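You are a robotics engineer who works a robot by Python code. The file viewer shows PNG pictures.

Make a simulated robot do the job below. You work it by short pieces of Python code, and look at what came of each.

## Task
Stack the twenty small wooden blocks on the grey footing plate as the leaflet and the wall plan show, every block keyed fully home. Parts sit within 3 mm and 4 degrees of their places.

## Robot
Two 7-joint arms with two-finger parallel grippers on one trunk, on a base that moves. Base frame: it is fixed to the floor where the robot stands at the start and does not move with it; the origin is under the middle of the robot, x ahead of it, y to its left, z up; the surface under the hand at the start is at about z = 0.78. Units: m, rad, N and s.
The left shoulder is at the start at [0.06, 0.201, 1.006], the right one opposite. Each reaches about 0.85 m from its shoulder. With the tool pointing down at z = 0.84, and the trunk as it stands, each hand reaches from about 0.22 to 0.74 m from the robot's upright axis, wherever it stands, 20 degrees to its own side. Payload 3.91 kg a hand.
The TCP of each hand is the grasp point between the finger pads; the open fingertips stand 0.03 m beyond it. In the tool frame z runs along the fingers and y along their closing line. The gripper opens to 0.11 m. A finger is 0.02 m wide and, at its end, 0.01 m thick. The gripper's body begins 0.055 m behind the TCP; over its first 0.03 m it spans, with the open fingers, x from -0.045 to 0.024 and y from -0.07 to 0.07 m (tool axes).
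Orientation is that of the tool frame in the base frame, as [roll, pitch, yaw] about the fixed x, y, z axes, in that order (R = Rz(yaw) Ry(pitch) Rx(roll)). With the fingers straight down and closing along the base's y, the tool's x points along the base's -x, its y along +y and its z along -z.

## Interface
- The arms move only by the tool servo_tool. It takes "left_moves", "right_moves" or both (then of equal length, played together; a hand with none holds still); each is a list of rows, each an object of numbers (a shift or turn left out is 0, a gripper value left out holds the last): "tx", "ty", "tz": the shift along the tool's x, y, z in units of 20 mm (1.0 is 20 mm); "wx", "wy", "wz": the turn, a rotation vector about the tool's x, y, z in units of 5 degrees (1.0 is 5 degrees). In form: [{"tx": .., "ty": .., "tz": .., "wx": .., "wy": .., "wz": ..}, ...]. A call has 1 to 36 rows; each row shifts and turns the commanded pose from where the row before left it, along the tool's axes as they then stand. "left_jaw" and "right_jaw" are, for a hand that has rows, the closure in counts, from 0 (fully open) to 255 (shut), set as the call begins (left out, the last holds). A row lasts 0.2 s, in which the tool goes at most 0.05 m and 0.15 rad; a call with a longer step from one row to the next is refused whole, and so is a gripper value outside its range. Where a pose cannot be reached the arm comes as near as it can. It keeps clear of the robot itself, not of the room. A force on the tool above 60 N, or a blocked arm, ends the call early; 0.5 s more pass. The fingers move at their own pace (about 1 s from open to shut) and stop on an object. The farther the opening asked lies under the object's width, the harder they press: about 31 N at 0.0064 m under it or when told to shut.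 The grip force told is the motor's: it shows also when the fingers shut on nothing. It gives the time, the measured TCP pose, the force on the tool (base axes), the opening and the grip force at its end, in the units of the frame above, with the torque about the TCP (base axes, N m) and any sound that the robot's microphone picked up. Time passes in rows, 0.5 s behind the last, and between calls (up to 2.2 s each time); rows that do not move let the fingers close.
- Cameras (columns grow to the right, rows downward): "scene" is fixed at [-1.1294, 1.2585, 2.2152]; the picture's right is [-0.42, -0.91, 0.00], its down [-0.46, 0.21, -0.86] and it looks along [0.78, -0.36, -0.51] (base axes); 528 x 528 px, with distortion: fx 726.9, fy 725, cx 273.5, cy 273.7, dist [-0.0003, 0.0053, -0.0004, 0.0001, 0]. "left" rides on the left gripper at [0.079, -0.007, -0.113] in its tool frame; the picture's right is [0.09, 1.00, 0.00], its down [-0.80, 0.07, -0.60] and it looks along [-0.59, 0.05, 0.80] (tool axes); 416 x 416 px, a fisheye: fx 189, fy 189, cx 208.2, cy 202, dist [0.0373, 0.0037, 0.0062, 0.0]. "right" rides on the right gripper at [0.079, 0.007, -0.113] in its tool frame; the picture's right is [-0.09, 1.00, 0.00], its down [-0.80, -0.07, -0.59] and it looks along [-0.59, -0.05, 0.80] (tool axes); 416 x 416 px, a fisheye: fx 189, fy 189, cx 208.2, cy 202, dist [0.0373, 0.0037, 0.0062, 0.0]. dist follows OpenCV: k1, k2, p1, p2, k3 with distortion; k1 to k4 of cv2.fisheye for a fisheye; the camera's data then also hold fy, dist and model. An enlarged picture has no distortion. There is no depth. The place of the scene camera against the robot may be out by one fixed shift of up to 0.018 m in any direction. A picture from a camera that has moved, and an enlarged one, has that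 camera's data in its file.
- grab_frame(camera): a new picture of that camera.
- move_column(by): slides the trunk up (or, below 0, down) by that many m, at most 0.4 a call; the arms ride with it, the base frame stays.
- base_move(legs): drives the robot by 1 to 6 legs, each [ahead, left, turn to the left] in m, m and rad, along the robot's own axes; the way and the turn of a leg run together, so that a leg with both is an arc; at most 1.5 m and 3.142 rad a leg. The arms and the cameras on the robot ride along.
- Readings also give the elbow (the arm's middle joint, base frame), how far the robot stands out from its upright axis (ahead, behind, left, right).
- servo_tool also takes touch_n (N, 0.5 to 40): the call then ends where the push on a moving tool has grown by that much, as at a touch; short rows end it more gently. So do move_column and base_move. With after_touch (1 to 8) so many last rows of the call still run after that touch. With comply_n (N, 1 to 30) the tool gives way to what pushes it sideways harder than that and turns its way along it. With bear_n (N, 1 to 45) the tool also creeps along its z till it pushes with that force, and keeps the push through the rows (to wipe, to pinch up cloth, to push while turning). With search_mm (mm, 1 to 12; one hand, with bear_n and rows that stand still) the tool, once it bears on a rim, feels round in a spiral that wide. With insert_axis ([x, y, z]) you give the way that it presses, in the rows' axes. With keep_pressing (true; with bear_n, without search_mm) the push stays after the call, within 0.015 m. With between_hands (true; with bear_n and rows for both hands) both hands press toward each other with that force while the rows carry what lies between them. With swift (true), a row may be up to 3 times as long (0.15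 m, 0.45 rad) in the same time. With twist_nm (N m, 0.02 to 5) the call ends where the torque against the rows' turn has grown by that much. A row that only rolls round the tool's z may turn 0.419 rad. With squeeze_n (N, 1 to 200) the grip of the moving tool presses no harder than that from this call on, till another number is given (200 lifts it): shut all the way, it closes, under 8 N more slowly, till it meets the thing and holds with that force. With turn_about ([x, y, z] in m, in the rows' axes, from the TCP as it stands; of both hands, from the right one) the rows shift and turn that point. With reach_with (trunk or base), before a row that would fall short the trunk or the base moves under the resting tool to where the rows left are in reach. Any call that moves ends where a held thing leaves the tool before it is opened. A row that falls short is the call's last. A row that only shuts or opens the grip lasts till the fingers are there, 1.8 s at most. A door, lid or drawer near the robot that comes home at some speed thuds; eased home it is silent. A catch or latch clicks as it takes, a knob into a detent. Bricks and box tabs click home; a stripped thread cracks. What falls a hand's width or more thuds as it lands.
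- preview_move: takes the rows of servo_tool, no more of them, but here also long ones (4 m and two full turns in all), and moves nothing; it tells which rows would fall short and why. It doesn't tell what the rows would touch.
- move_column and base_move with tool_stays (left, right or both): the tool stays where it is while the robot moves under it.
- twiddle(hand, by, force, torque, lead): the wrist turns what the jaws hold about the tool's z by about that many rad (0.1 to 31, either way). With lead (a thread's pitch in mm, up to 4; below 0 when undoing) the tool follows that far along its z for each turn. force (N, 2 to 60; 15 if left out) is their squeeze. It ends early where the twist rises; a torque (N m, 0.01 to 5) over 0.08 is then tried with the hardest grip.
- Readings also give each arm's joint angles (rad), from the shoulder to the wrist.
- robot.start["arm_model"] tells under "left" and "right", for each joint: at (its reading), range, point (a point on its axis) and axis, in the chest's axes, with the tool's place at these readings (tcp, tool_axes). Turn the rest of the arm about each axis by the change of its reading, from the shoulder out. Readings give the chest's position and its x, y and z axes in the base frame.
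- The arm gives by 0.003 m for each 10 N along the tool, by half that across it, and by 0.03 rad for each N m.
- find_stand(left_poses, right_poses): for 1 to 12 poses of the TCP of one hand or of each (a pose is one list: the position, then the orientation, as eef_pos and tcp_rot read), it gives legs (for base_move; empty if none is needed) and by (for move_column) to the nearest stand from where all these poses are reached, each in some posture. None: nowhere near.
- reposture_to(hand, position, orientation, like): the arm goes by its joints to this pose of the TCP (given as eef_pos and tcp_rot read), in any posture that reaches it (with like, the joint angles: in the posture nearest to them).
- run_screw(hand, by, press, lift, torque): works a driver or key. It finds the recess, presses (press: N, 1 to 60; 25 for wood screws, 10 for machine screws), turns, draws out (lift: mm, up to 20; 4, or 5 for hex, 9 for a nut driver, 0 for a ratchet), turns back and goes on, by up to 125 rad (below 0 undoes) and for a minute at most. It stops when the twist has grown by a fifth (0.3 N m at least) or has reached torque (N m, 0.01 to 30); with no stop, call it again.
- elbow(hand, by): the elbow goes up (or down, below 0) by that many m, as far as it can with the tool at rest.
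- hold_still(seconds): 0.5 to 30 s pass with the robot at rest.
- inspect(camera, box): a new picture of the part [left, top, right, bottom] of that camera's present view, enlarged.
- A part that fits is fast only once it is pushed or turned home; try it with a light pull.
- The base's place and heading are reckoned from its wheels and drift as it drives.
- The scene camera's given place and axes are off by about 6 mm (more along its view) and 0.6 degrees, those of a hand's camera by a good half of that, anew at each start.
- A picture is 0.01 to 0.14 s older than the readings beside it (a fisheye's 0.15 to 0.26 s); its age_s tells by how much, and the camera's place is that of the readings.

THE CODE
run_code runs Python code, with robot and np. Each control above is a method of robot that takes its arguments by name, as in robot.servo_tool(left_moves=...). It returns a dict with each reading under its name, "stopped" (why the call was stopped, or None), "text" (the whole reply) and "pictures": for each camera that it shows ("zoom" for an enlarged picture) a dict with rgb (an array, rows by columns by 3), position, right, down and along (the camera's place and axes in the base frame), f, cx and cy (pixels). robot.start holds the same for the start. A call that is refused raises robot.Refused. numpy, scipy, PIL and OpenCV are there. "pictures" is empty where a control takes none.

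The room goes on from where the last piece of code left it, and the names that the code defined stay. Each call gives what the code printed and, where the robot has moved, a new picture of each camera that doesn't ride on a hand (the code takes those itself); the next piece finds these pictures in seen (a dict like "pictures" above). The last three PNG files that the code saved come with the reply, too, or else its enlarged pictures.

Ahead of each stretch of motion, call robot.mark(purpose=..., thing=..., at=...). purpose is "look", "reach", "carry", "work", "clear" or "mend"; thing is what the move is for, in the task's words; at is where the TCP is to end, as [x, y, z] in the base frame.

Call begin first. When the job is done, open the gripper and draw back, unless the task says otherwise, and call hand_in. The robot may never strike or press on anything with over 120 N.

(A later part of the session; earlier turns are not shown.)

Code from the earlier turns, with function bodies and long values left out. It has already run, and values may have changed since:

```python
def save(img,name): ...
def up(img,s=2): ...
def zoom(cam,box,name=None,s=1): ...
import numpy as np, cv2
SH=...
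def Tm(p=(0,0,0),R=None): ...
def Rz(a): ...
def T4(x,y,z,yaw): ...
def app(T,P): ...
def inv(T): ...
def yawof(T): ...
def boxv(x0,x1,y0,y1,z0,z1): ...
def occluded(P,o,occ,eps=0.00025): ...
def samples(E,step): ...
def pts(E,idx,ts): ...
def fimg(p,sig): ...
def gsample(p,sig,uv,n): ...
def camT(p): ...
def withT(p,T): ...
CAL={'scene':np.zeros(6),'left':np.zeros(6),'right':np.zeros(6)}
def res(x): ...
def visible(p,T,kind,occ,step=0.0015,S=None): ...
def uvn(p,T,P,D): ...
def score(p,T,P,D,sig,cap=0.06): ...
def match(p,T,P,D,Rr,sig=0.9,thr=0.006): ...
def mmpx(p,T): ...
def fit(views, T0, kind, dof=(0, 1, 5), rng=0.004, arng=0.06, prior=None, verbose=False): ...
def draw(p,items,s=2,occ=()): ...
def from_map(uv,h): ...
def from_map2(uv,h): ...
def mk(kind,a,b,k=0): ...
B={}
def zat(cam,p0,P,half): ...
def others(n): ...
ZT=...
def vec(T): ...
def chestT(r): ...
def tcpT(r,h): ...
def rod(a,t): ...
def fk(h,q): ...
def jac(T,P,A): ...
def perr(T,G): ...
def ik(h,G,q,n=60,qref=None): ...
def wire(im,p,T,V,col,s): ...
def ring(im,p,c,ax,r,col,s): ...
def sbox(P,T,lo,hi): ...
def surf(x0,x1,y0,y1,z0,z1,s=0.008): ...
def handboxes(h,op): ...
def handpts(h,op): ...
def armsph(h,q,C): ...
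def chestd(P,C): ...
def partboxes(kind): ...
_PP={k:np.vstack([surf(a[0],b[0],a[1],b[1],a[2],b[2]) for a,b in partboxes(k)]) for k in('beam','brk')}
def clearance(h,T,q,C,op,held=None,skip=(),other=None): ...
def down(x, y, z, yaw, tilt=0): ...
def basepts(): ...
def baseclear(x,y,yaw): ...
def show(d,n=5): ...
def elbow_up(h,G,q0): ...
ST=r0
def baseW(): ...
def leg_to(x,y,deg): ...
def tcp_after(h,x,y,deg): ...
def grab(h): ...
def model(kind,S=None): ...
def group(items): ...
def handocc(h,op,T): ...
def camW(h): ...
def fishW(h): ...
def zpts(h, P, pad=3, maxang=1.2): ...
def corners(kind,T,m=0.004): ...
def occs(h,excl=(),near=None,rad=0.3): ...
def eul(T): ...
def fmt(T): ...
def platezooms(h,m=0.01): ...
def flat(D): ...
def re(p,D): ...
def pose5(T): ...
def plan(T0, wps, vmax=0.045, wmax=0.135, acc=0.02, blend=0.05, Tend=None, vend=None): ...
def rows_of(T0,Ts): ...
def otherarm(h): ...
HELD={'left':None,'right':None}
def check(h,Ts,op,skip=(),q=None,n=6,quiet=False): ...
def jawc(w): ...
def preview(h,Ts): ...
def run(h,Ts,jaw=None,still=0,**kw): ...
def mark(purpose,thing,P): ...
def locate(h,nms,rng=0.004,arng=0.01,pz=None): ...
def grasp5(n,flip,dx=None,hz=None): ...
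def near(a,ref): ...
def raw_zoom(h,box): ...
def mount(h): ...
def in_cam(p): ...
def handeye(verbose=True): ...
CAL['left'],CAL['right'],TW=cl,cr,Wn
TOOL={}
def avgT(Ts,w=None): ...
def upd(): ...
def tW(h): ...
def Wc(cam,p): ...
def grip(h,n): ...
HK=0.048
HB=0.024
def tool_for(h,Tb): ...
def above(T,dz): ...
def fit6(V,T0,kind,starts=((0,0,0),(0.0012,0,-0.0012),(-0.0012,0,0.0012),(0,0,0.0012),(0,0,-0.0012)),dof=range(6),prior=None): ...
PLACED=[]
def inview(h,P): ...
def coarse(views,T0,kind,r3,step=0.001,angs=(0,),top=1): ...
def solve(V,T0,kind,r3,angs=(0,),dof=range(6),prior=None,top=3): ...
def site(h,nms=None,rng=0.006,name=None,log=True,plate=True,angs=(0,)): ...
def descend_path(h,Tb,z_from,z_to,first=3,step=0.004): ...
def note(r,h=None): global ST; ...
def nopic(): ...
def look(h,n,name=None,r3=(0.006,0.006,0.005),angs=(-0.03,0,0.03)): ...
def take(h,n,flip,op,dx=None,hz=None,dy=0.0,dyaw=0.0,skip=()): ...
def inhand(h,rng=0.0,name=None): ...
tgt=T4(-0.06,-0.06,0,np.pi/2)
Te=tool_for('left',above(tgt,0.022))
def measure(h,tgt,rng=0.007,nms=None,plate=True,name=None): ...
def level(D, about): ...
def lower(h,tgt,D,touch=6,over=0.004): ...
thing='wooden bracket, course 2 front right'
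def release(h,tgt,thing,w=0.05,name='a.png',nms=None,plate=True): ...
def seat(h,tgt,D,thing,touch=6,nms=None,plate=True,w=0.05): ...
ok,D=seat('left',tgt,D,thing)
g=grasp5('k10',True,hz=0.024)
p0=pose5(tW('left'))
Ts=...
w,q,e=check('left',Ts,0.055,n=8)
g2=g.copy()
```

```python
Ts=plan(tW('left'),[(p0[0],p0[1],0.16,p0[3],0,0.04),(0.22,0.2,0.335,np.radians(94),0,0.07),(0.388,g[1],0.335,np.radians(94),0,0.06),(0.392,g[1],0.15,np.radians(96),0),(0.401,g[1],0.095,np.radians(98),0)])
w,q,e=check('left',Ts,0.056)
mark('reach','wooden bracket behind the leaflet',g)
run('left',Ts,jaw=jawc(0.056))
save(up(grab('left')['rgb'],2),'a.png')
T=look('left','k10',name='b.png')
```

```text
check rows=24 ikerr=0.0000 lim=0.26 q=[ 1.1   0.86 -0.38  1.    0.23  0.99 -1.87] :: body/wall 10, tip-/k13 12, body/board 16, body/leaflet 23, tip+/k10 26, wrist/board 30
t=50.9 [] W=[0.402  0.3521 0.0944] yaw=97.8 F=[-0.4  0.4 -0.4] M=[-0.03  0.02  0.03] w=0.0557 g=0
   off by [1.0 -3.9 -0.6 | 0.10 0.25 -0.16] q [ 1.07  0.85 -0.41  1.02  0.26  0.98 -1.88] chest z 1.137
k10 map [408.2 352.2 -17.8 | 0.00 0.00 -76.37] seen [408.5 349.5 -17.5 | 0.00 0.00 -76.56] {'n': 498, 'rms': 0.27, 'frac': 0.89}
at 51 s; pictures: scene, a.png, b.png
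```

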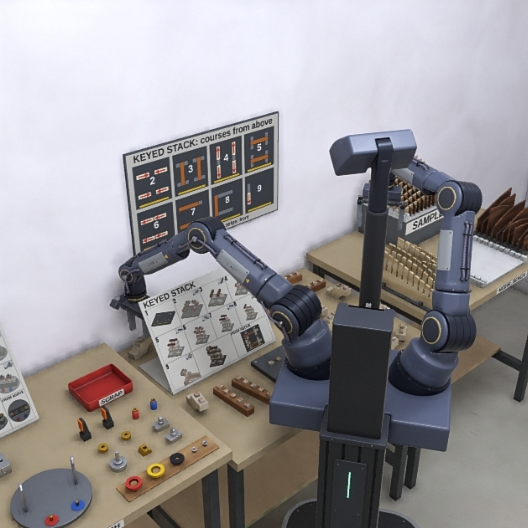

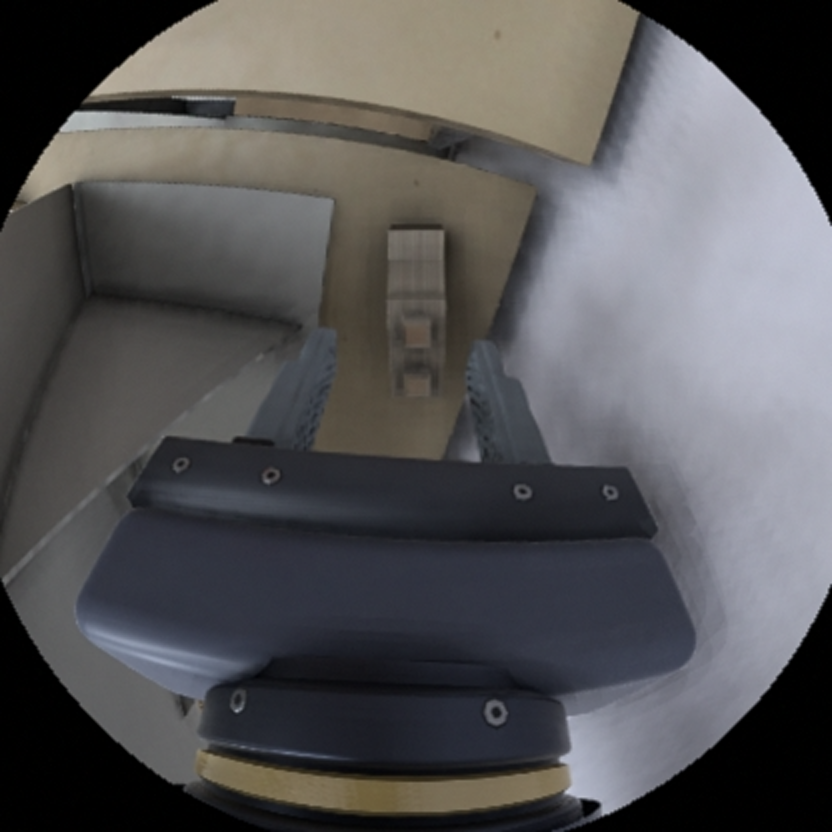

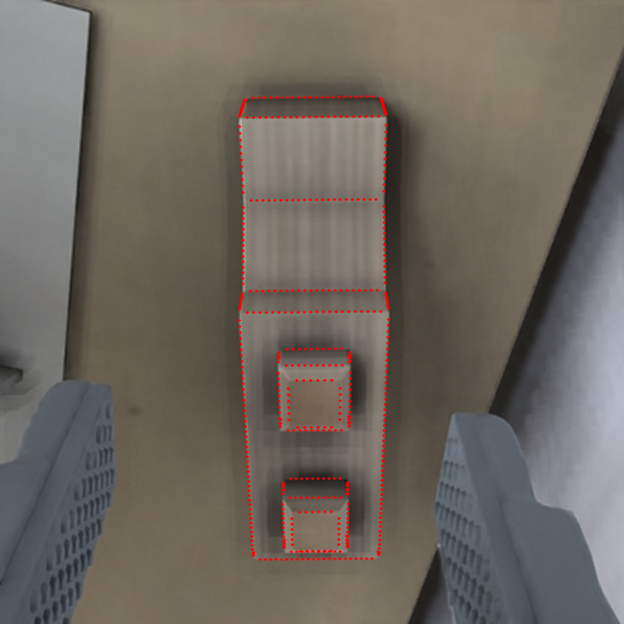

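```python
G=take('left','k10',True,0.056,hz=0.024,dy=-0.004,dyaw=np.radians(-4))
tgt=T4(0.06,0.06,0,-np.pi/2); Te=tool_for('left',above(tgt,0.022)); e=pose5(Te); p0=pose5(tW('left'))
Ts=plan(tW('left'),[(0.394,p0[1],0.12,np.radians(97),0,0.03),(0.388,p0[1],0.345,np.radians(94),0,0.05),(0.22,0.22,0.345,e[3],0,0.07),(e[0],e[1],0.17,e[3],0,0.06),e],Tend=Te)
w,q,er=check('left',Ts,0.03,skip=('table','foot'),n=9); pv=preview('left',Ts+[tool_for('left',above(tgt,-0.003))])['text']; print(pv)
assert min(w.values())>0.006 and pv.startswith('every')
thing='wooden bracket, course 2 back left'
mark('carry',thing,tool_for('left',tgt)[:3,3])
run('left',Ts)
D,e=measure('left',tgt,name='a.png')
```

```text
k10 map [408.2 352.2 -17.8 | 0.00 0.00 -76.37] seen [408.5 349.4 -17.5 | 0.00 0.00 -76.57] {'n': 500, 'rms': 0.27, 'frac': 0.88}
check rows=4 ikerr=0.0000 lim=0.92 q=[ 1.11  0.98 -0.39  0.96  0.29  0.91 -1.86] :: body/wall 7, tip+/k10 8, fore/leaflet 19, tip+/table 24, tip-/foot 25, wrist/board 28
t=52.1 [] W=[0.4037 0.353  0.0356] yaw=99.2 F=[ 0.5 -0.3  0.2] M=[-0.01  0.01  0.  ] w=0.0557 g=0
   off by [0.3 -2.1 -0.6 | -0.22 0.13 -0.19] q [ 1.11  0.98 -0.38  0.96  0.28  0.91 -1.86] chest z 1.137
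t=53.6 [] W=[0.4031 0.3529 0.0357] yaw=99.2 F=[-0.1  0.1 -0.2] M=[-0.01 -0.02  0.01] w=0.0289 g=31
in hand k10 [-3.5 0.3 -53.9 | -0.21 -0.06 -179.71] {'n': 277, 'rms': 0.27, 'frac': 0.81} [0.2 0.4 0.6 7.4 7.2 6.7]
check rows=22 ikerr=0.0000 lim=0.22 q=[ 0.01  0.65 -0.54  2.41 -1.18  0.    0.13] :: body/wall 9, held/keys 12, body/board 13, held/plate 22, body/leaflet 23, fore/leaflet 28, wrist/board 29, held/k11 30, held/leaflet 45
every row is in reach
t=58.4 [] W=[0.0612 0.0621 0.0763] yaw=90.0 F=[ 0.8  0.1 -1.3] M=[-0.02 -0.02 -0.02] w=0.0289 g=31
   off by [1.1 -1.3 0.4 | -0.06 -0.32 0.32] q [-0.02  0.66 -0.58  2.41 -1.15 -0.03  0.12] chest z 1.139
in hand k10 [-3.5 0.3 -54.4 | -0.26 -0.12 -179.78] {'n': 284, 'rms': 0.27, 'frac': 0.91} [0.1 0.4 0.6 7.2 6.5 6.7]
site [1.5 -1.0 -1.5 | -0.18 -0.39 0.16] {'n': 650, 'rms': 0.18, 'frac': 0.9} [0.4 0.3 0.8 3.9 3.  3. ] 2
against its place [0.6 0.2 23.2 | -0.12 0.06 0.09]
at 58 s; pictures: scene, a.png
```

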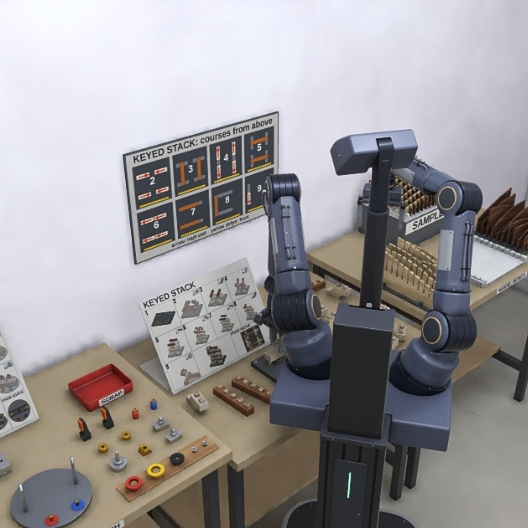

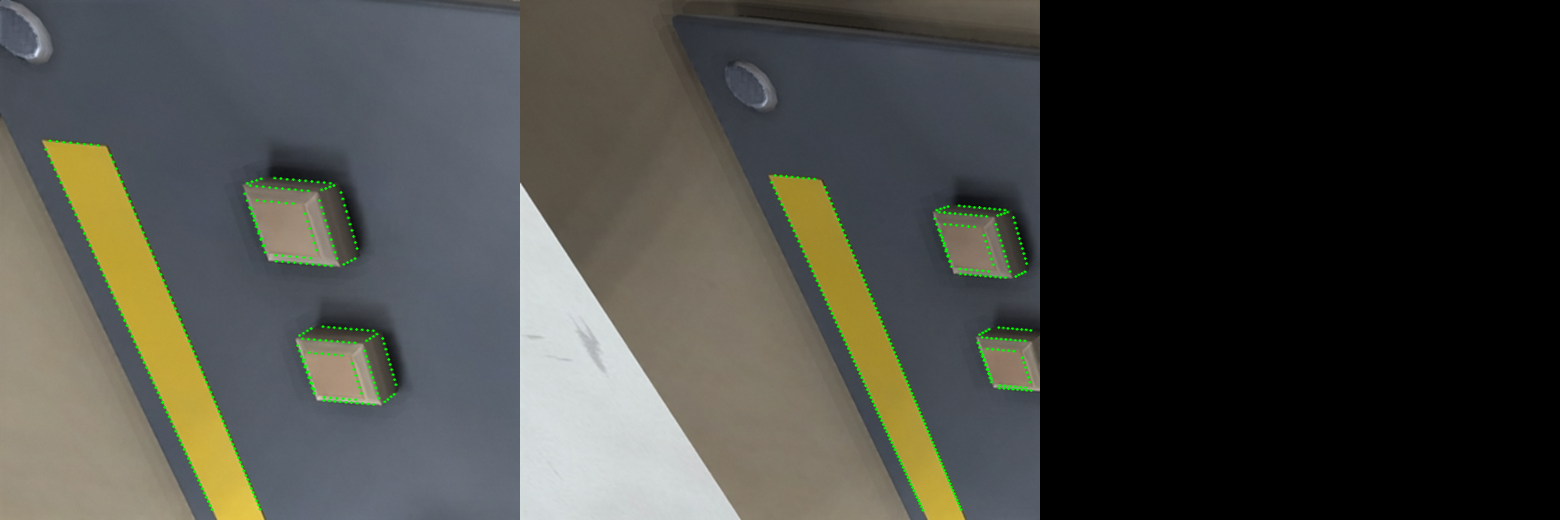

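```python
ok,D=seat('left',tgt,D,thing)
cl,cr,Wn=handeye(); print(fmt(inv(TW)@Wn))
for n,b in B.items():
    if n not in PLACED: print(n,fmt(b['T']))
```

```text
t=60.6 ['stopped in row 9 (left hand): the force on the tool changed by as much as was asked; the commanded pose now li'] W=[0.0604 0.0608 0.0533] yaw=90.0 F=[-0.8  0.1 -0.4] M=[-0.06  0.05 -0.01] w=0.0289 g=31
   off by [-0.7 -1.9 4.2 | 0.04 0.17 0.06] q [-0.1   0.82 -0.7   2.39 -1.07 -0.19  0.08] chest z 1.139
in hand k10 [-3.6 0.4 -53.3 | -0.40 -0.76 -179.88] {'n': 289, 'rms': 0.25, 'frac': 0.85} [0.1 0.4 0.6 8.4 7.1 7.3]
site [0.4 -2.9 -0.8 | -0.13 -0.32 0.09] {'n': 641, 'rms': 0.17, 'frac': 0.93} [0.4 0.3 0.6 3.4 2.4 2.9] 2
against its place [0.1 0.2 0.6 | -0.22 -0.66 0.02]
t=61.4 [] W=[0.0616 0.0628 0.0534] yaw=90.0 F=[ 0.4  0.5 -0.2] M=[ 0.01 -0.    0.01] w=0.0498 g=0
site [1.4 -1.3 -0.2 | -0.21 -0.38 0.09] {'n': 641, 'rms': 0.17, 'frac': 0.91} [0.4 0.3 0.6 3.4 2.4 2.9] 2
SEATED k10 [0.1 0.2 0.2 | -0.47 -0.37 0.01] {'n': 349, 'rms': 0.19, 'frac': 0.89}
left [ 5.9021  0.5756  2.2002 -0.2987 -0.9214 -2.8892] 
right [-0.0843  0.4856  0.6399  0.0515  8.7256 -2.8365] 
finger,z [0.0094 0.0282 0.7962] cost 100.0 128 
sd [0.2 0.9 1.3 0.5 1.1 1.4 0.3 0.9 1.2 1.1 1.4 1.5 0.2 1.5 1.5]
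[0.3 -1.7 -0.4 | 0.00 0.00 0.05]
k1 [64.1 378.4 -17.8 | 0.00 0.00 170.26]
k2 [-44.5 -192.4 -17.8 | 0.00 0.00 -176.89]
k3 [-135.6 -239.4 -17.8 | 0.00 0.00 -85.76]
k5 [37.8 -391.9 -17.8 | 0.00 0.00 177.94]
k6 [215.3 -379.7 -17.8 | 0.00 0.00 -168.80]
k7 [93.0 -203.4 -17.8 | 0.00 0.00 -83.37]
b1 [11.2 285.3 -17.8 | 0.00 0.00 3.98]
b2 [6.3 210.9 -17.8 | 0.00 0.00 11.06]
b3 [-28.9 -255.7 -17.8 | 0.00 0.00 -1.50]
b4 [40.3 -335.5 -17.8 | 0.00 0.00 -10.28]
b5 [240.4 -119.4 -17.8 | 0.00 0.00 15.11]
b6 [411.7 -291.5 -17.8 | 0.00 0.00 -95.06]
k4 [-110.1 -345.7 -17.8 | 0.00 0.00 123.14]
plate [0.0 0.0 0.0 | 0.00 0.00 0.00]
k8 [181.8 -230.4 -17.8 | 0.00 0.00 178.44]
k9 [319.1 -204.0 -17.8 | 0.00 0.00 4.26]
b7 [310.9 -320.0 -17.8 | 0.00 0.00 -91.36]
k12 [412.0 -105.5 -17.8 | 0.00 0.00 95.93]
at 61 s; pictures: scene, a.png
```

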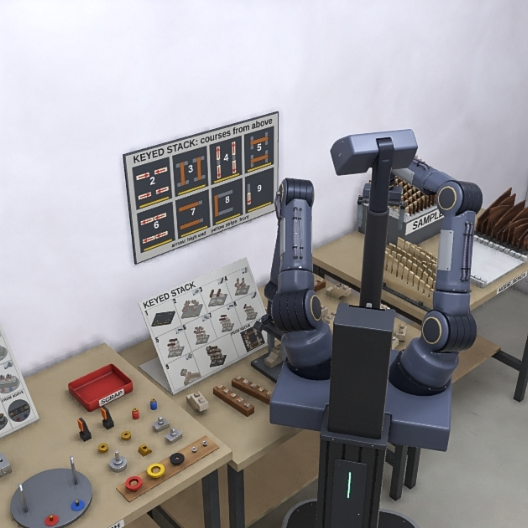

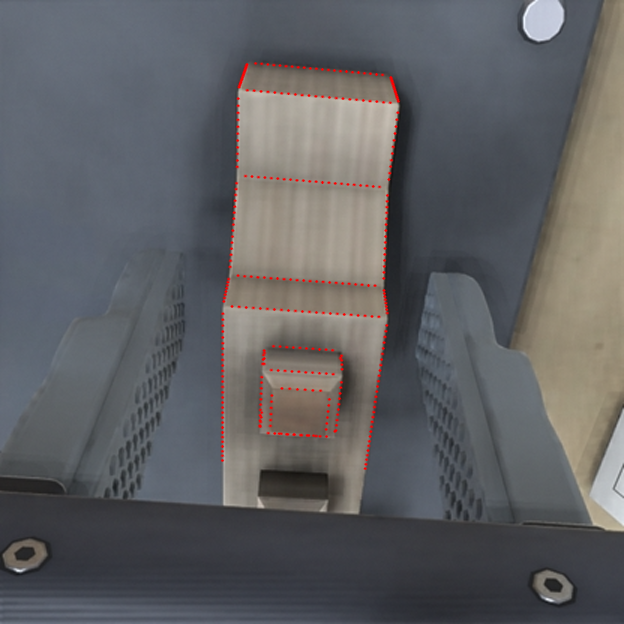

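```python
CAL['right']=cr
def stand_check(h,st,goals,q0):
    C=T4(st[0],st[1],1.138-0.7965,np.radians(st[2])); print(st,baseclear(st[0],st[1],np.radians(st[2]))); q=np.array(q0); T=C@fk(h,q)[0]; last=pose5(T)[3]
    for g in goals:
        g=np.array(g,float); p=pose5(T); g5=np.r_[g[:3],p[3]+np.radians(g[3])-last if False else 0,0]
        dy=np.radians(g[3])-last; last=np.radians(g[3]); g5[3]=p[3]+dy
        emax=0
        for Tt in plan(T,[(p[0],p[1],max(p[2],0.2),p[3],0),(g5[0],g5[1],max(g5[2],0.2),g5[3],0),g5]): q,e=ik(h,inv(C)@Tt,q); emax=max(emax,e)
        T=Tt; print('  ',g,round(emax,4),q.round(2),show({k:v for k,v in clearance(h,T,q,C,0.05,skip=('table','plate')).items() if not(k[0][:3] in('tip','fin') and k[1] in B)},4))
print(np.degrees(pose5(tW('right'))[3]))
for st in [(-0.335,-0.08,35),(-0.335,-0.08,28)]:
    stand_check('right',st,[(0.403,-0.108,0.026,-264),(-0.06,0.064,0.045,-90),(0.311,-0.32,0.016,-91),(0,-0.06,0.082,-180),(0.403,-0.291,0.016,-95),(0,0.06,0.082,-180),(0.315,-0.204,0.03,-176),(0.056,0.06,0.12,-180),(0.22,-0.379,0.03,-169),(0.056,-0.06,0.12,-360)],ST['right_joint angles'])
```

```text
125.05960160071928
(-0.335, -0.08, 35) {'shelf': 0.021, 'legR': 0.106, 'legL': 0.189}
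   [   0.403   -0.108    0.026 -264.   ] 0.0 [ 0.32  1.23 -0.4   0.84  0.07  0.95  1.62] body/wall 10, wrist/board 34, body/k9 50
   [ -0.06    0.064   0.045 -90.   ] 0.0 [-0.58  1.05 -0.14  2.14 -1.    0.22  0.55] 
   [  0.311  -0.32    0.016 -91.   ] 0.0 [ 0.87  0.91  0.02  1.35 -0.41  0.66 -1.51] cam/fins 59
   [   0.      -0.06     0.082 -180.   ] 0.0 [-0.42  0.79 -0.43  2.4  -1.01  0.06  1.72] cam/chest 33
   [  0.403  -0.291   0.016 -95.   ] 0.0 [ 0.85  1.13  0.2   0.85 -0.52  0.97 -1.4 ] body/wall 10, body/k9 40, wrist/board 41
   [   0.       0.06     0.082 -180.   ] 0.0 [-0.44  0.89 -0.14  2.09 -0.68  0.36  1.62] 
   [   0.315   -0.204    0.03  -176.   ] 0.0 [ 0.59  0.92 -0.06  1.4  -0.4   0.65  0.22] 
   [   0.056    0.06     0.12  -180.   ] 0.0 [-0.29  0.78 -0.07  1.99 -0.59  0.55  1.38] 
   [   0.22    -0.379    0.03  -169.   ] 0.0 [ 0.92  0.73 -0.16  1.66 -0.18  0.45 -0.45] fin-/rbench 29, body/fins 37
   [   0.056   -0.06     0.12  -360.   ] 0.0 [-0.82  0.94 -1.05  2.28  1.02  0.5   2.8 ] 
(-0.335, -0.08, 28) {'shelf': 0.025, 'legR': 0.102, 'legL': 0.185}
   [   0.403   -0.108    0.026 -264.   ] 0.0 [ 0.22  1.35 -0.36  0.67  0.02  1.04  1.67] body/wall 10, wrist/board 34, body/k9 50
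   [ -0.06    0.064   0.045 -90.   ] 0.0 [-0.59  1.09 -0.04  2.06 -0.96  0.32  0.45] 
   [  0.311  -0.32    0.016 -91.   ] 0.0 [ 0.75  0.97  0.1   1.28 -0.53  0.73 -1.4 ] cam/fins 59
   [   0.      -0.06     0.082 -180.   ] 0.0 [-0.44  0.82 -0.31  2.32 -0.84  0.16  1.55] cam/chest 40
   [  0.403  -0.291   0.016 -95.   ] 0.0 [ 0.7   1.23  0.23  0.74 -0.58  1.04 -1.37] body/wall 10, body/k9 40, wrist/board 41
   [   0.       0.06     0.082 -180.   ] 0.0 [-0.52  0.95 -0.11  2.   -0.6   0.41  1.52] 
   [   0.315   -0.204    0.03  -176.   ] 0.0 [ 0.45  1.   -0.04  1.31 -0.43  0.71  0.26] 
   [   0.056    0.06     0.12  -180.   ] 0.0 [-0.39  0.85 -0.05  1.89 -0.54  0.59  1.32] 
   [   0.22    -0.379    0.03  -169.   ] 0.0 [ 0.78  0.78 -0.12  1.63 -0.31  0.49 -0.3 ] fin-/rbench 29, body/fins 37
   [   0.056   -0.06     0.12  -360.   ] 0.0 [-0.92  1.02 -1.03  2.19  1.    0.57  2.87]
at 61 s; pictures: none, as the robot has not moved
```

```python
CAL['left']=cl; TW=Wn; upd()
p0=pose5(tW('left')); Ts=plan(tW('left'),[(p0[0],p0[1],0.13,p0[3],0,0.04),(0.10,0.085,0.24,p0[3]+0.25,0)]); check('left',Ts,0.05)
mark('clear','wooden bracket, course 2 back left',Ts[-1][:3,3]); run('left',Ts)
def sweep(lg,n=12):
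    b=baseW(); T0=T4(b[0],b[1],0,b[2]); worst={}; bc={}
    for f in np.linspace(0,1,n):
        th=lg[2]*f; V=np.eye(2) if abs(th)<1e-4 else np.array([[np.sin(th),-(1-np.cos(th))],[1-np.cos(th),np.sin(th)]])/th
        d=V@np.array(lg[:2])*f; T=T0@T4(d[0],d[1],0,th); M=T@inv(T0); C=M@inv(TW)@chestT(ST)
        for k,v in baseclear(T[0,3],T[1,3],yawof(T)).items(): bc[k]=min(bc.get(k,9),v)
        for h in('left','right'):
            for k,v in clearance(h,M@tW(h),np.array(ST[h+'_joint angles']),C,ST[h+'_grip_width'],HELD[h]).items():
                if k[1]!='chest': worst[(h[0]+':'+k[0],k[1])]=min(worst.get((h[0]+':'+k[0],k[1]),9),v)
        for k,bb in B.items():
            if bb['kind']!='plate': worst[('chest',k)]=min(worst.get(('chest',k),9),chestd(app(bb['T'],_PP[bb['kind']]),C).min())
    print(bc,show(worst,6)); return bc,worst
lg=leg_to(-0.338,-0.08,33); print(lg); bc,w=sweep(lg)
assert min(bc.values())>0.012 and min(w.values())>0.02
robot.mark(purpose='reach',thing='wooden blocks at the back right',at=tcp_after('right',-0.338,-0.08,33))
r=note(robot.base_move(legs=[lg]),'right'); STAND=3; print(baseW())
save(up(grab('right')['rgb'],2.5),'a.png')
D=site('right',rng=0.016,angs=(-0.02,-0.01,0,0.01,0.02),name='b.png')
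```

```text
check rows=7 ikerr=0.0000 lim=0.23 q=[ 0.54 -0.04  0.11  2.28 -0.44  0.8  -0.51] :: tip-/k10 9, tip-/keys 31, tip-/plate 37, tip-/table 55
t=63.8 [] W=[0.0989 0.0845 0.2395] yaw=104.0 F=[-0.2  0.1 -0.7] M=[ 0.02  0.03 -0.03] w=0.0498 g=0
   off by [-1.1 -0.5 -0.5 | -0.23 -0.06 -0.28] q [ 0.44 -0.04  0.01  2.28 -0.45  0.8  -0.5 ] chest z 1.139
[0.03977336005148742, -0.2073756984496074, 1.5341695944341973]
{'shelf': 0.025, 'legR': 0.105, 'legL': 0.059} chest/k3 47, chest/k2 53, chest/k13 71, chest/b3 83, chest/b2 83, chest/k4 96
t=68.0 ['cut short: leg 1'] W=[0.0185 0.1913 0.4554] yaw=-146.0 F=[0.1 0.3 0.5] M=[ 0.    0.   -0.01] w=0.1101 g=0
[-0.3396 -0.0759  0.5958]
site [0.9 6.9 1.1 | -0.25 -0.20 0.86] {'n': 6651, 'rms': 0.23, 'frac': 0.87} [0.  0.1 0.2 1.6 1.1 0.4] 6
at 68 s; pictures: scene, a.png, b.png
```

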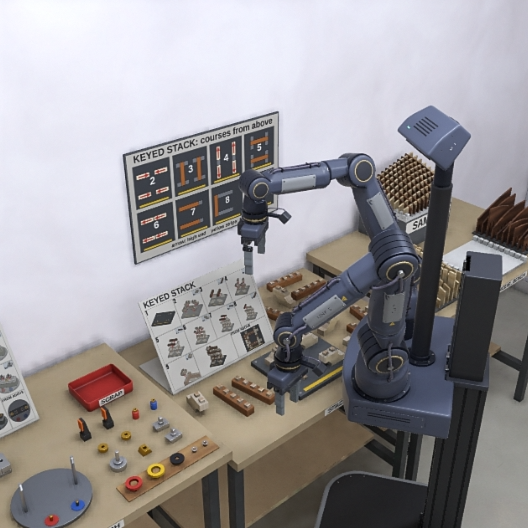

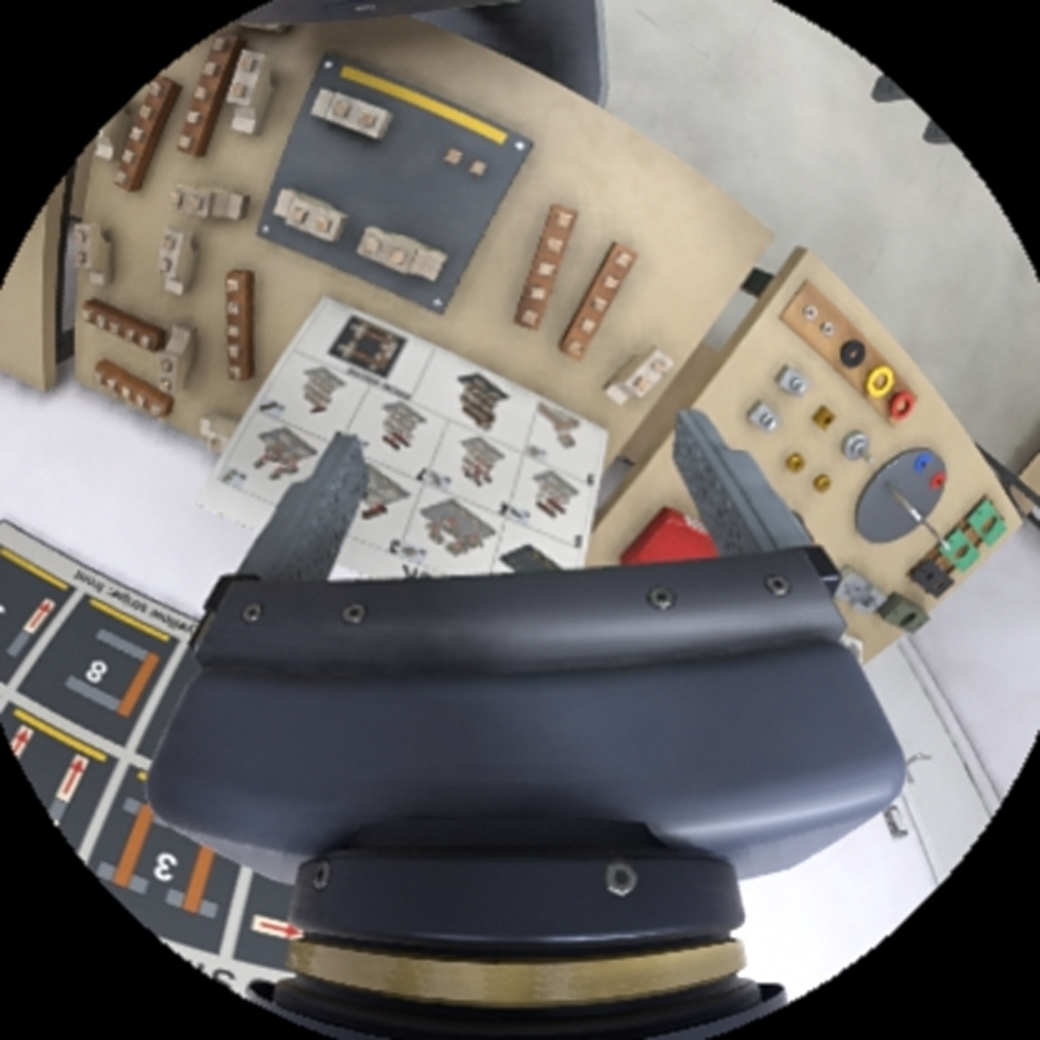

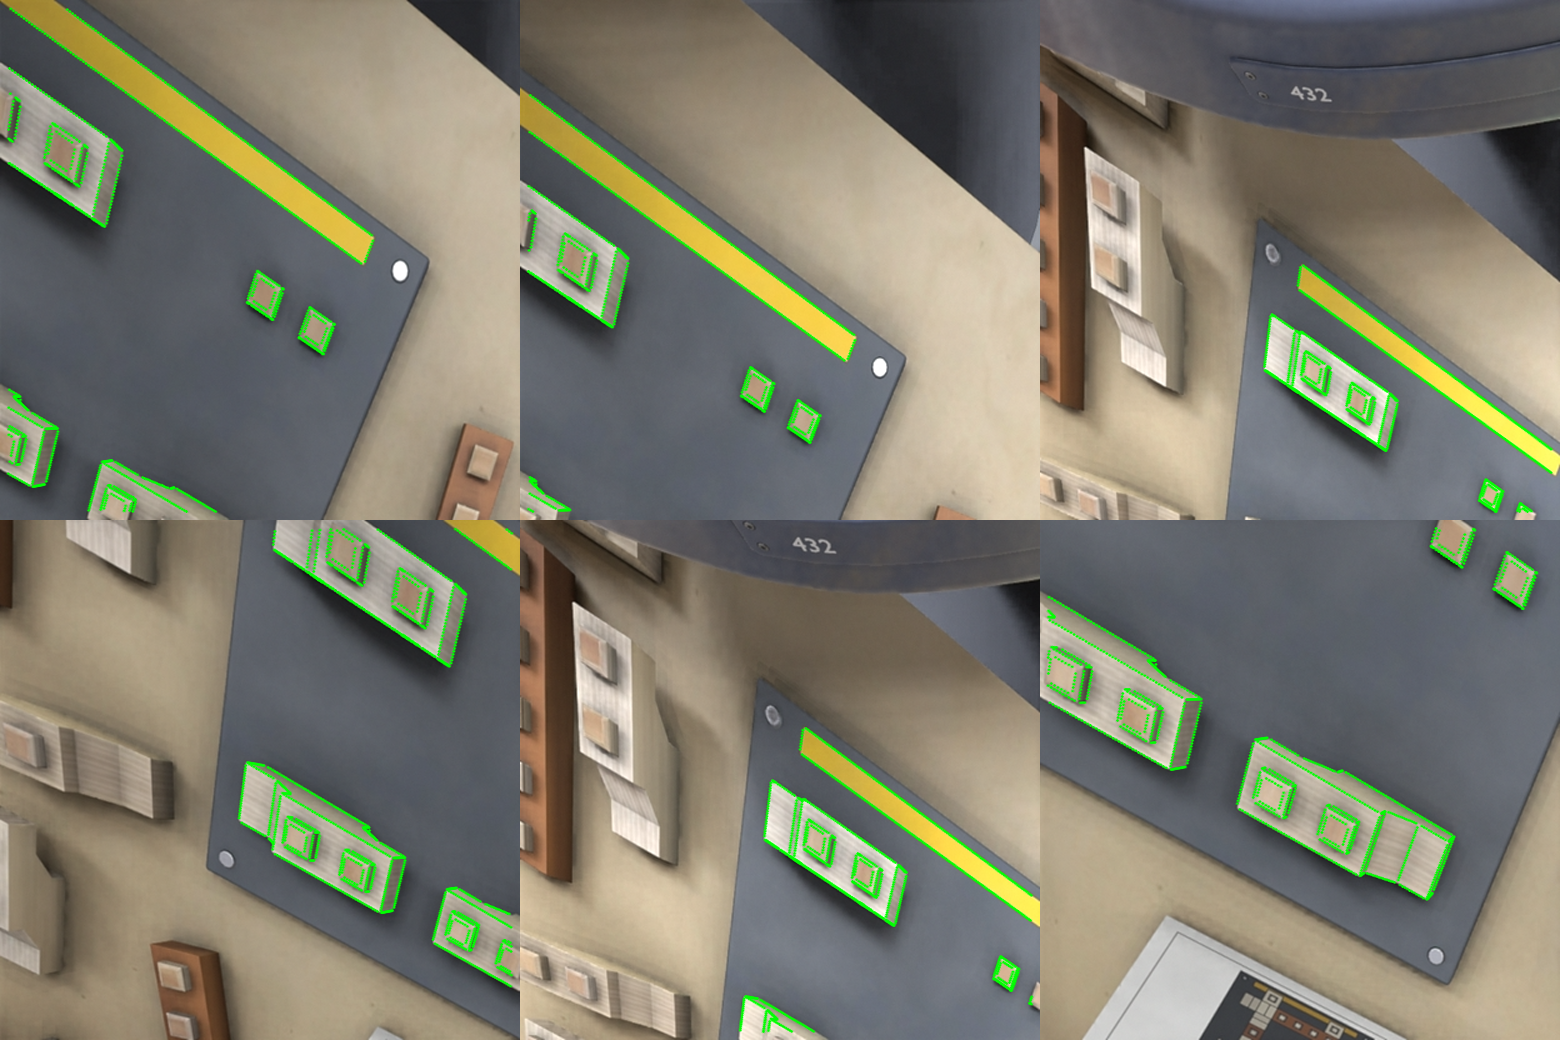

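```python
print(r['text']); print(r['stopped'],[k for k in r])
TW=TW@T4(D[0,3],D[1,3],0,yawof(D)); upd(); print(baseW(),np.degrees(baseW()[2]),baseclear(*baseW()))
for n in ['k2','b3','k1','b1','b2','k7','k8','b5']:
    try: T=look('right',n,r3=(0.004,0.004,0.004),angs=(0,))
    except AssertionError as ex: print(ex)
zoom('scene',[300,380,448,528],'a.png',2)
```

```text
t: 68.0
left_eef_pos: [0.1053, 0.6273, 1.0355]
left_tcp_rot: [-3.141, 0.006, -2.625]
left_wrist_force: [0.3, -0.6, -0.5]
left_moment: [0.01, -0.02, -0.02]
left_grip_width: 0.0498
left_gripper_force: 0.0
left_joint angles: [0.436, -0.042, 0.007, 2.283, -0.447, 0.796, -0.499]
left_elbow: [-0.0119, 0.4352, 1.4583]
right_eef_pos: [0.4604, 0.5611, 1.2511]
right_tcp_rot: [-3.139, -0.002, -2.258]
right_wrist_force: [0.0, 0.3, 0.5]
right_moment: [0.0, 0.0, -0.01]
right_grip_width: 0.1101
right_gripper_force: 0.0
right_joint angles: [-0.649, 0.609, 0.084, 1.143, -0.309, 1.628, 0.744]
right_elbow: [0.477, 0.2466, 1.4393]
trunk travel left (down, up): [-0.583, 0.007]
robot x, y, heading: [0.1932, 0.2019, 0.886]
stands out: [0.498, 0.287, 0.403, 0.297]
chest position: [0.1975, 0.2018, 1.1393]
chest axes: [[0.6344, 0.773, -0.0013], [-0.773, 0.6344, -0.001], [0.0001, 0.0016, 1.0]]
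cut short: leg 1
None ['stopped', 'text', 't', 'left_eef_pos', 'left_tcp_rot', 'left_wrist_force', 'left_moment', 'left_grip_width', 'left_gripper_force', 'left_joint angles', 'left_elbow', 'right_eef_pos', 'right_tcp_rot', 'right_wrist_force', 'right_moment', 'right_grip_width', 'right_gripper_force', 'right_joint angles', 'right_elbow', 'trunk travel left (down, up)', 'robot x, y, heading', 'stands out', 'chest position', 'chest axes', 'cut short', 'pictures']
[-0.3417 -0.0778  0.5809] 33.28101076229975 {'shelf': 0.029, 'legR': 0.109, 'legL': 0.189}
k2 map [-44.5 -192.4 -17.8 | 0.00 0.00 -176.89] seen [-44.9 -191.6 -15.8 | 0.00 0.00 -176.89] {'n': 545, 'rms': 0.3, 'frac': 0.79}
b3 map [-28.9 -255.7 -17.8 | 0.00 0.00 -1.50] seen [-29.2 -254.6 -15.5 | 0.00 0.00 -1.55] {'n': 1738, 'rms': 0.21, 'frac': 0.74}
k1 map [64.1 378.4 -17.8 | 0.00 0.00 170.26] seen [64.4 378.7 -17.8 | 0.00 0.00 170.16] {'n': 575, 'rms': 0.23, 'frac': 0.81}
b1 map [11.2 285.3 -17.8 | 0.00 0.00 3.98] seen [11.2 285.3 -16.9 | 0.00 0.00 3.93] {'n': 1747, 'rms': 0.21, 'frac': 0.8}
b2 map [6.3 210.9 -17.8 | 0.00 0.00 11.06] seen [6.2 211.0 -16.8 | 0.00 0.00 10.96] {'n': 1580, 'rms': 0.35, 'frac': 0.69}
k7 map [93.0 -203.4 -17.8 | 0.00 0.00 -83.37] seen [93.3 -204.4 -18.8 | 0.00 0.00 -83.09] {'n': 572, 'rms': 0.34, 'frac': 0.71}
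k8 map [181.8 -230.4 -17.8 | 0.00 0.00 178.44] seen [181.1 -230.3 -17.1 | 0.00 0.00 179.06] {'n': 558, 'rms': 0.23, 'frac': 0.81}
b5 map [240.4 -119.4 -17.8 | 0.00 0.00 15.11] seen [239.5 -118.9 -15.8 | 0.00 0.00 15.02] {'n': 1887, 'rms': 0.21, 'frac': 0.85}
at 68 s; pictures: a.png
```

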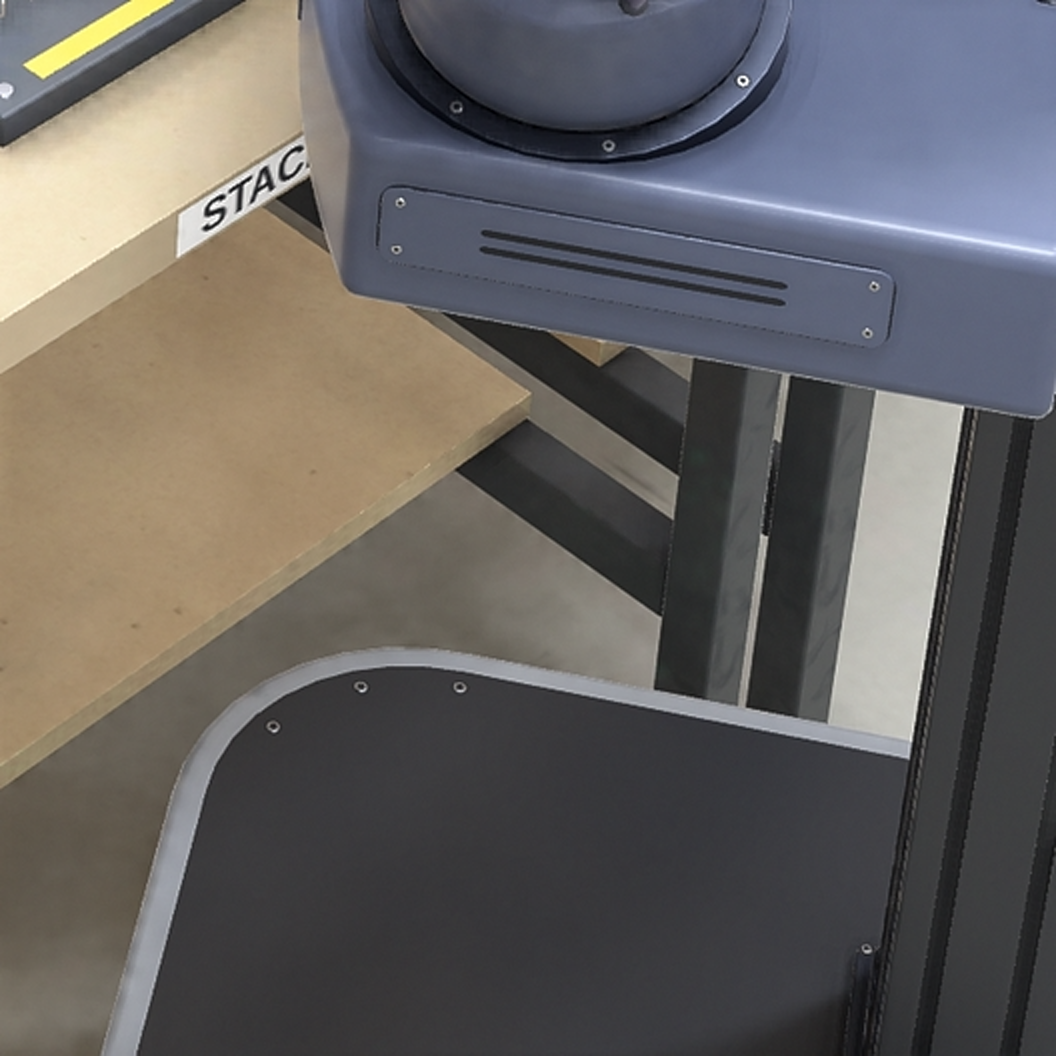

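```python
def go(h,Ts,op,skip=(),jaw=None,minc=0.006,extra=None):
    w,q,er=check(h,Ts,op,skip=skip,n=7)
    pv=preview(h,Ts)['text']
    if not pv.startswith('every'): print(pv)
    assert len(Ts)<=36 and er<1e-3 and (not w or min(w.values())>minc) and pv.startswith('every'),'path not clear'
    return run(h,Ts,jaw=jaw)
def reach(h,n,yawdeg,op,via,thing,dx=None,hz=None,dy=0.0,dyaw=0.0,up_=None,skip=()):
    b=B[n]; flip=np.cos(np.radians(yawdeg)-yawof(b['T']))<0
    g=grasp5(n,flip,dx,hz); p0=pose5(tW(h)); g[3]=near(g[3],np.radians(yawdeg))+dyaw; g[:3]+=b['T'][:3,1]*dy
    off=YAW[h]; off=near(p0[3],off)-p0[3]     # unwrap offset
    pre=g.copy(); pre[2]=up_ or (ZT+(0.058 if b['kind']=='brk' else 0.034)+0.03+0.018); pre[3]-=off
    wps=[]
    for v in via:
        v=list(v); v[3]=p0[3]+(pre[3]-p0[3])*v[3]; wps.append((v[0] if v[0] is not None else p0[0],v[1] if v[1] is not None else p0[1],v[2],v[3],0,v[4] if len(v)>4 else 0.05))
    Ts=plan(tW(h),wps+[(pre[0],pre[1],pre[2]+0.06,pre[3],0,0.045),pre])
    mark('reach',thing,g); ops=np.full(len(Ts),op); ops[:5]=max(op,ST[h+'_grip_width'])
    go(h,Ts,ops,jaw=jawc(op),skip=skip); YAW[h]=g[3]
    return take(h,n,flip,op,dx=dx,hz=hz,dy=dy,dyaw=dyaw,skip=skip)
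def carry(h,tgt,yawdeg,via,thing,dz=0.022,top=0.07,skip=()):
    Te=tool_for(h,above(tgt,dz)); e=pose5(Te); p0=pose5(tW(h)); assert np.cos(e[3]-np.radians(yawdeg))>0.9
    yn=near(e[3],np.radians(yawdeg)); e[3]=p0[3]+yn-near(p0[3],YAW[h]); wps=[]
    for v in via:
        v=list(v); v[3]=p0[3]+(e[3]-p0[3])*v[3]; wps.append((v[0] if v[0] is not None else p0[0],v[1] if v[1] is not None else p0[1],v[2],v[3],0,v[4] if len(v)>4 else 0.05))
    Ts=plan(tW(h),wps+[(e[0],e[1],e[2]+top,e[3],0,0.045),e],Tend=Te)
    pv=preview(h,Ts+[tool_for(h,above(tgt,-0.002))])['text']; assert pv.startswith('every'),pv
    mark('carry',thing,tool_for(h,tgt)[:3,3]); go(h,Ts,0.03,skip=('table',)+tuple(skip)); YAW[h]=yn
YAW={'right':np.radians(-146),'left':pose5(tW('left'))[3]}
G=reach('right','k8',-182,0.05,[(0.1,-0.1,0.27,0.7,0.1)],'wooden bracket for course 2',hz=0.018)
tgt=T4(-0.06,0.06,0,-np.pi/2); thing='wooden bracket, course 2 front left'
carry('right',tgt,-90,[(None,None,0.15,0.0,0.05),(0.05,-0.05,0.16,0.55,0.08)],thing)
D,e=measure('right',tgt,name='a.png')
```

```text
check rows=16 ikerr=0.0000 lim=0.41 q=[ 0.36  0.62 -0.33  1.94 -0.23  0.41  0.19] :: tip-/k8 21, tip+/k8 28, tip+/b5 60
t=72.1 [] W=[ 0.1854 -0.2329  0.0886] yaw=178.7 F=[ 0.4 -0.1  0.8] M=[-0.01 -0.04  0.01] w=0.0505 g=0
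   off by [-0.3 -2.4 0.4 | 0.10 0.31 0.24] q [ 0.37  0.61 -0.33  1.94 -0.23  0.42  0.18] chest z 1.139
k8 map [181.8 -230.4 -17.8 | 0.00 0.00 178.44] seen [180.7 -231.7 -16.1 | 0.00 0.00 179.27] {'n': 452, 'rms': 0.28, 'frac': 0.78}
check rows=4 ikerr=0.0000 lim=0.72 q=[ 0.42  0.78 -0.31  1.89 -0.23  0.29  0.18] :: tip+/k8 10, tip+/table 18, tip-/table 24, fin+/b5 39, tip+/b5 43
t=73.4 [] W=[ 0.1853 -0.2316  0.0319] yaw=178.7 F=[ 0.5 -0.5 -0.3] M=[-0.01 -0.02  0.  ] w=0.0505 g=0
   off by [-0.5 -1.1 1.6 | 0.06 -0.38 -0.52] q [ 0.43  0.77 -0.32  1.91 -0.22  0.28  0.18] chest z 1.139
t=74.9 [] W=[ 0.1844 -0.2316  0.0314] yaw=179.0 F=[ 0.8 -0.2  0.8] M=[0.03 0.01 0.03] w=0.0291 g=30
in hand k8 [3.0 0.2 -48.8 | -0.04 -0.32 0.12] {'n': 384, 'rms': 0.32, 'frac': 0.83} [0.3 0.3 0.3 6.3 3.1 2.8]
check rows=18 ikerr=0.0000 lim=0.40 q=[-0.62  0.98 -0.13  2.15 -0.78  0.27  0.32] :: held/keys 12, held/plate 22, held/k7 24, held/k13 31, held/k10 46, held/k11 49, held/k9 49
t=79.4 [] W=[-0.0608  0.0634  0.0699] yaw=-90.3 F=[-0.1  0.6 -0.6] M=[-0.01  0.01  0.01] w=0.0291 g=31
   off by [-0.5 0.7 -0.8 | -0.30 -0.10 -0.22] q [-0.63  0.98 -0.15  2.15 -0.75  0.26  0.3 ] chest z 1.139
in hand k8 [3.0 0.1 -48.8 | -0.17 -0.35 0.18] {'n': 376, 'rms': 0.23, 'frac': 0.9} [0.2 0.2 0.2 4.9 2.9 2.3]
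site [-0.8 -0.6 0.3 | -0.16 -0.06 -0.03] {'n': 1968, 'rms': 0.46, 'frac': 0.74} [0.  0.  0.1 0.9 0.8 0.4] 5
against its place [-0.9 0.2 21.1 | -0.09 -0.18 -0.13]
at 79 s; pictures: scene, a.png
```

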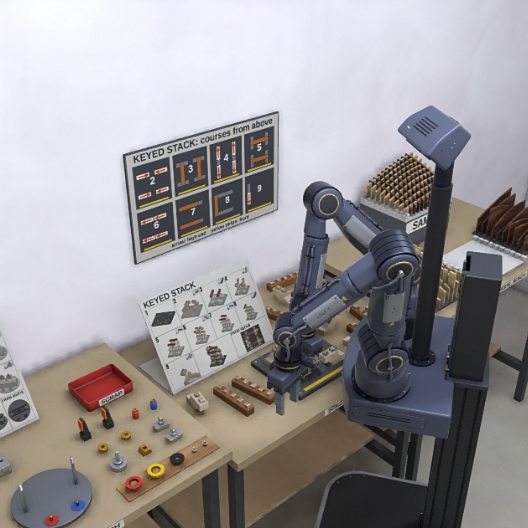

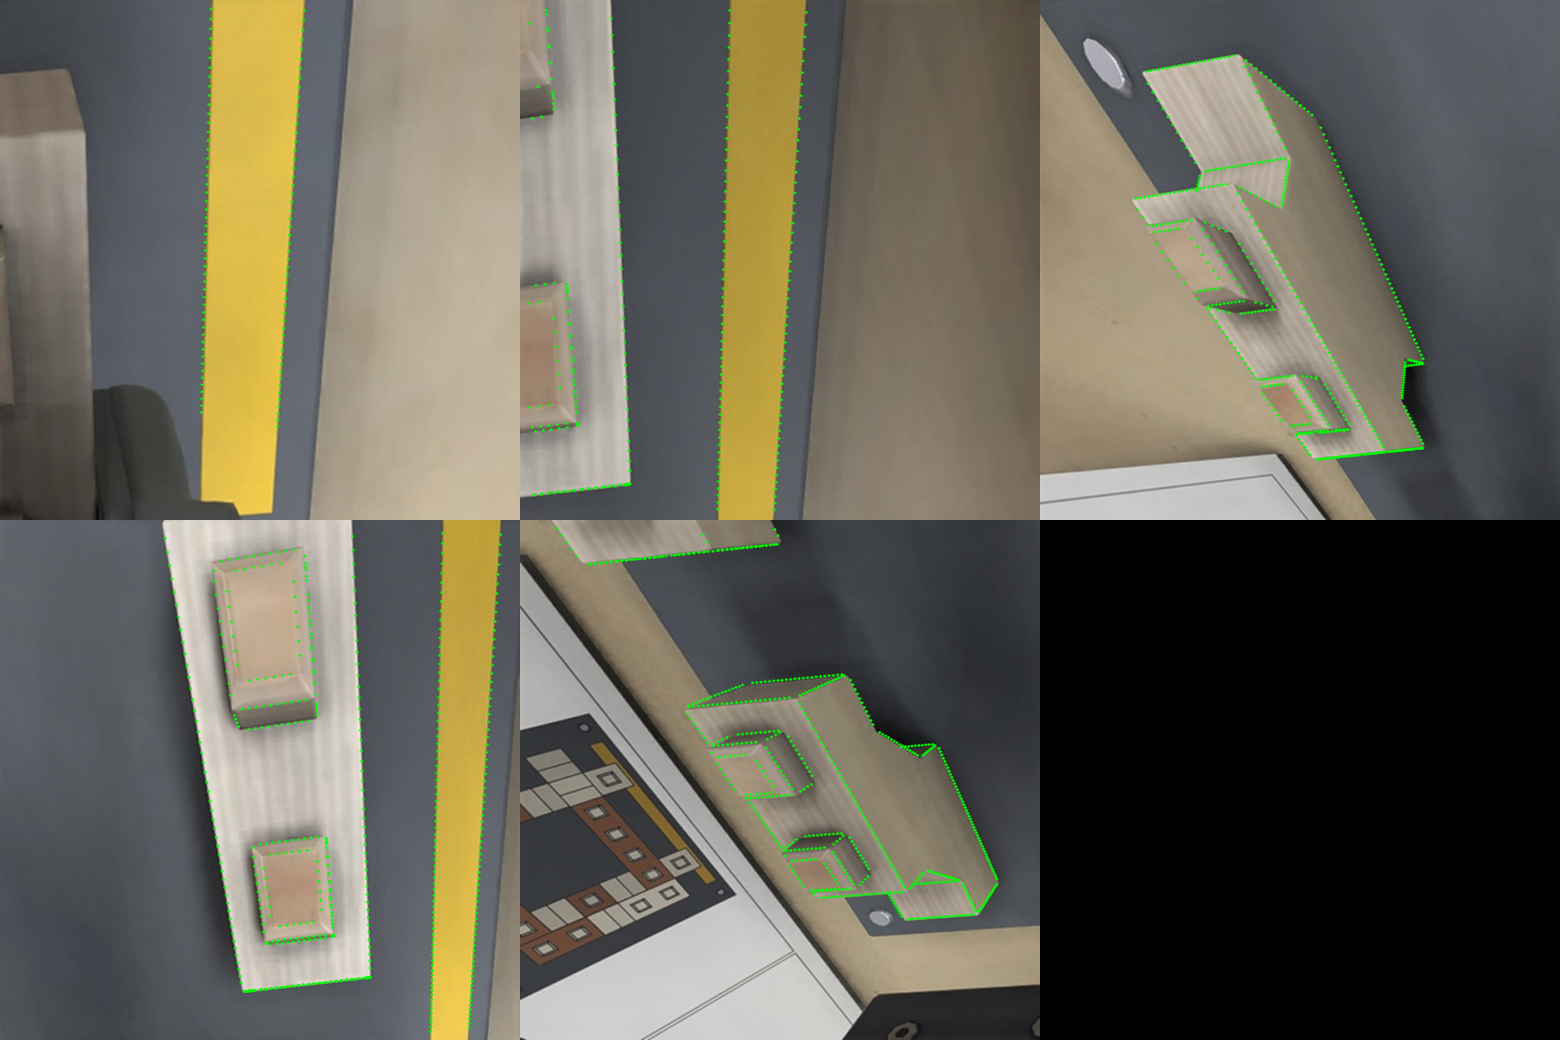

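```python
ok,D=seat('right',tgt,D,thing); assert ok
HK=SH['hk']; HB=SH['hb']; Z3=HK; Z4=Z3+HB; Z5=Z4+HK; Z6=Z5+HB; Z7=Z6+HK; Z8=Z7+HB; Z9=Z8+HB
def over(tgt,sup):
    # the place, centred on the keys that really stand under it; sup: (block, cell along it)
    P=np.array([app(B[n]['T'],[c*0.03,0,0]) for n,c in sup]); Q=np.array([app(B[n]['tgt'],[c*0.03,0,0]) for n,c in sup])
    d=app(inv(tgt),P)-app(inv(tgt),Q); x=app(inv(tgt),Q)[:,0]; a,b=np.polyfit(x,d[:,1],1)
    return tgt@T4(d[:,0].mean(),b,0,a)
G=reach('right','b7',-91,0.05,[(None,None,0.16,0.0,0.05),(0.15,-0.2,0.17,0.6,0.1)],'wooden beam for course 3',hz=0.005)
tgt=over(T4(0,-0.06,Z3,np.pi),[('k11',0),('k13',0)]); print(fmt(tgt)); thing='wooden beam, course 3 right'
carry('right',tgt,-180,[(None,None,0.15,0.0,0.05),(0.14,-0.17,0.16,0.65,0.08)],thing,top=0.05)
D,e=measure('right',tgt,name='a.png'); inhand('right',name='b.png')
```

```text
t=81.2 ['stopped in row 7 (right hand): the force on the tool changed by as much as was asked; the commanded pose now l'] W=[-0.062   0.0621  0.0581] yaw=-89.9 F=[-1.4  0.8 -0.4] M=[ 0.03  0.05 -0.01] w=0.0291 g=32
   off by [-1.0 -0.1 13.3 | 0.32 -0.14 0.30] q [-0.66  1.03 -0.19  2.15 -0.77  0.2   0.32] chest z 1.139
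in hand k8 [3.1 0.2 -48.7 | -0.09 -0.40 0.14] {'n': 376, 'rms': 0.25, 'frac': 0.89} [0.2 0.2 0.2 4.8 2.8 2.2]
site [-1.6 -0.3 1.9 | -0.03 -0.14 -0.04] {'n': 1859, 'rms': 0.48, 'frac': 0.71} [0.  0.  0.1 0.9 0.7 0.4] 5
against its place [0.3 0.0 7.8 | 0.14 0.15 0.28]
NOT HOME
Traceback (most recent call last):
  File "code52", line 2, in <module>
    ok,D=seat('right',tgt,D,thing); assert ok
                                           ^^
AssertionError
at 81 s; pictures: scene, a.png
```

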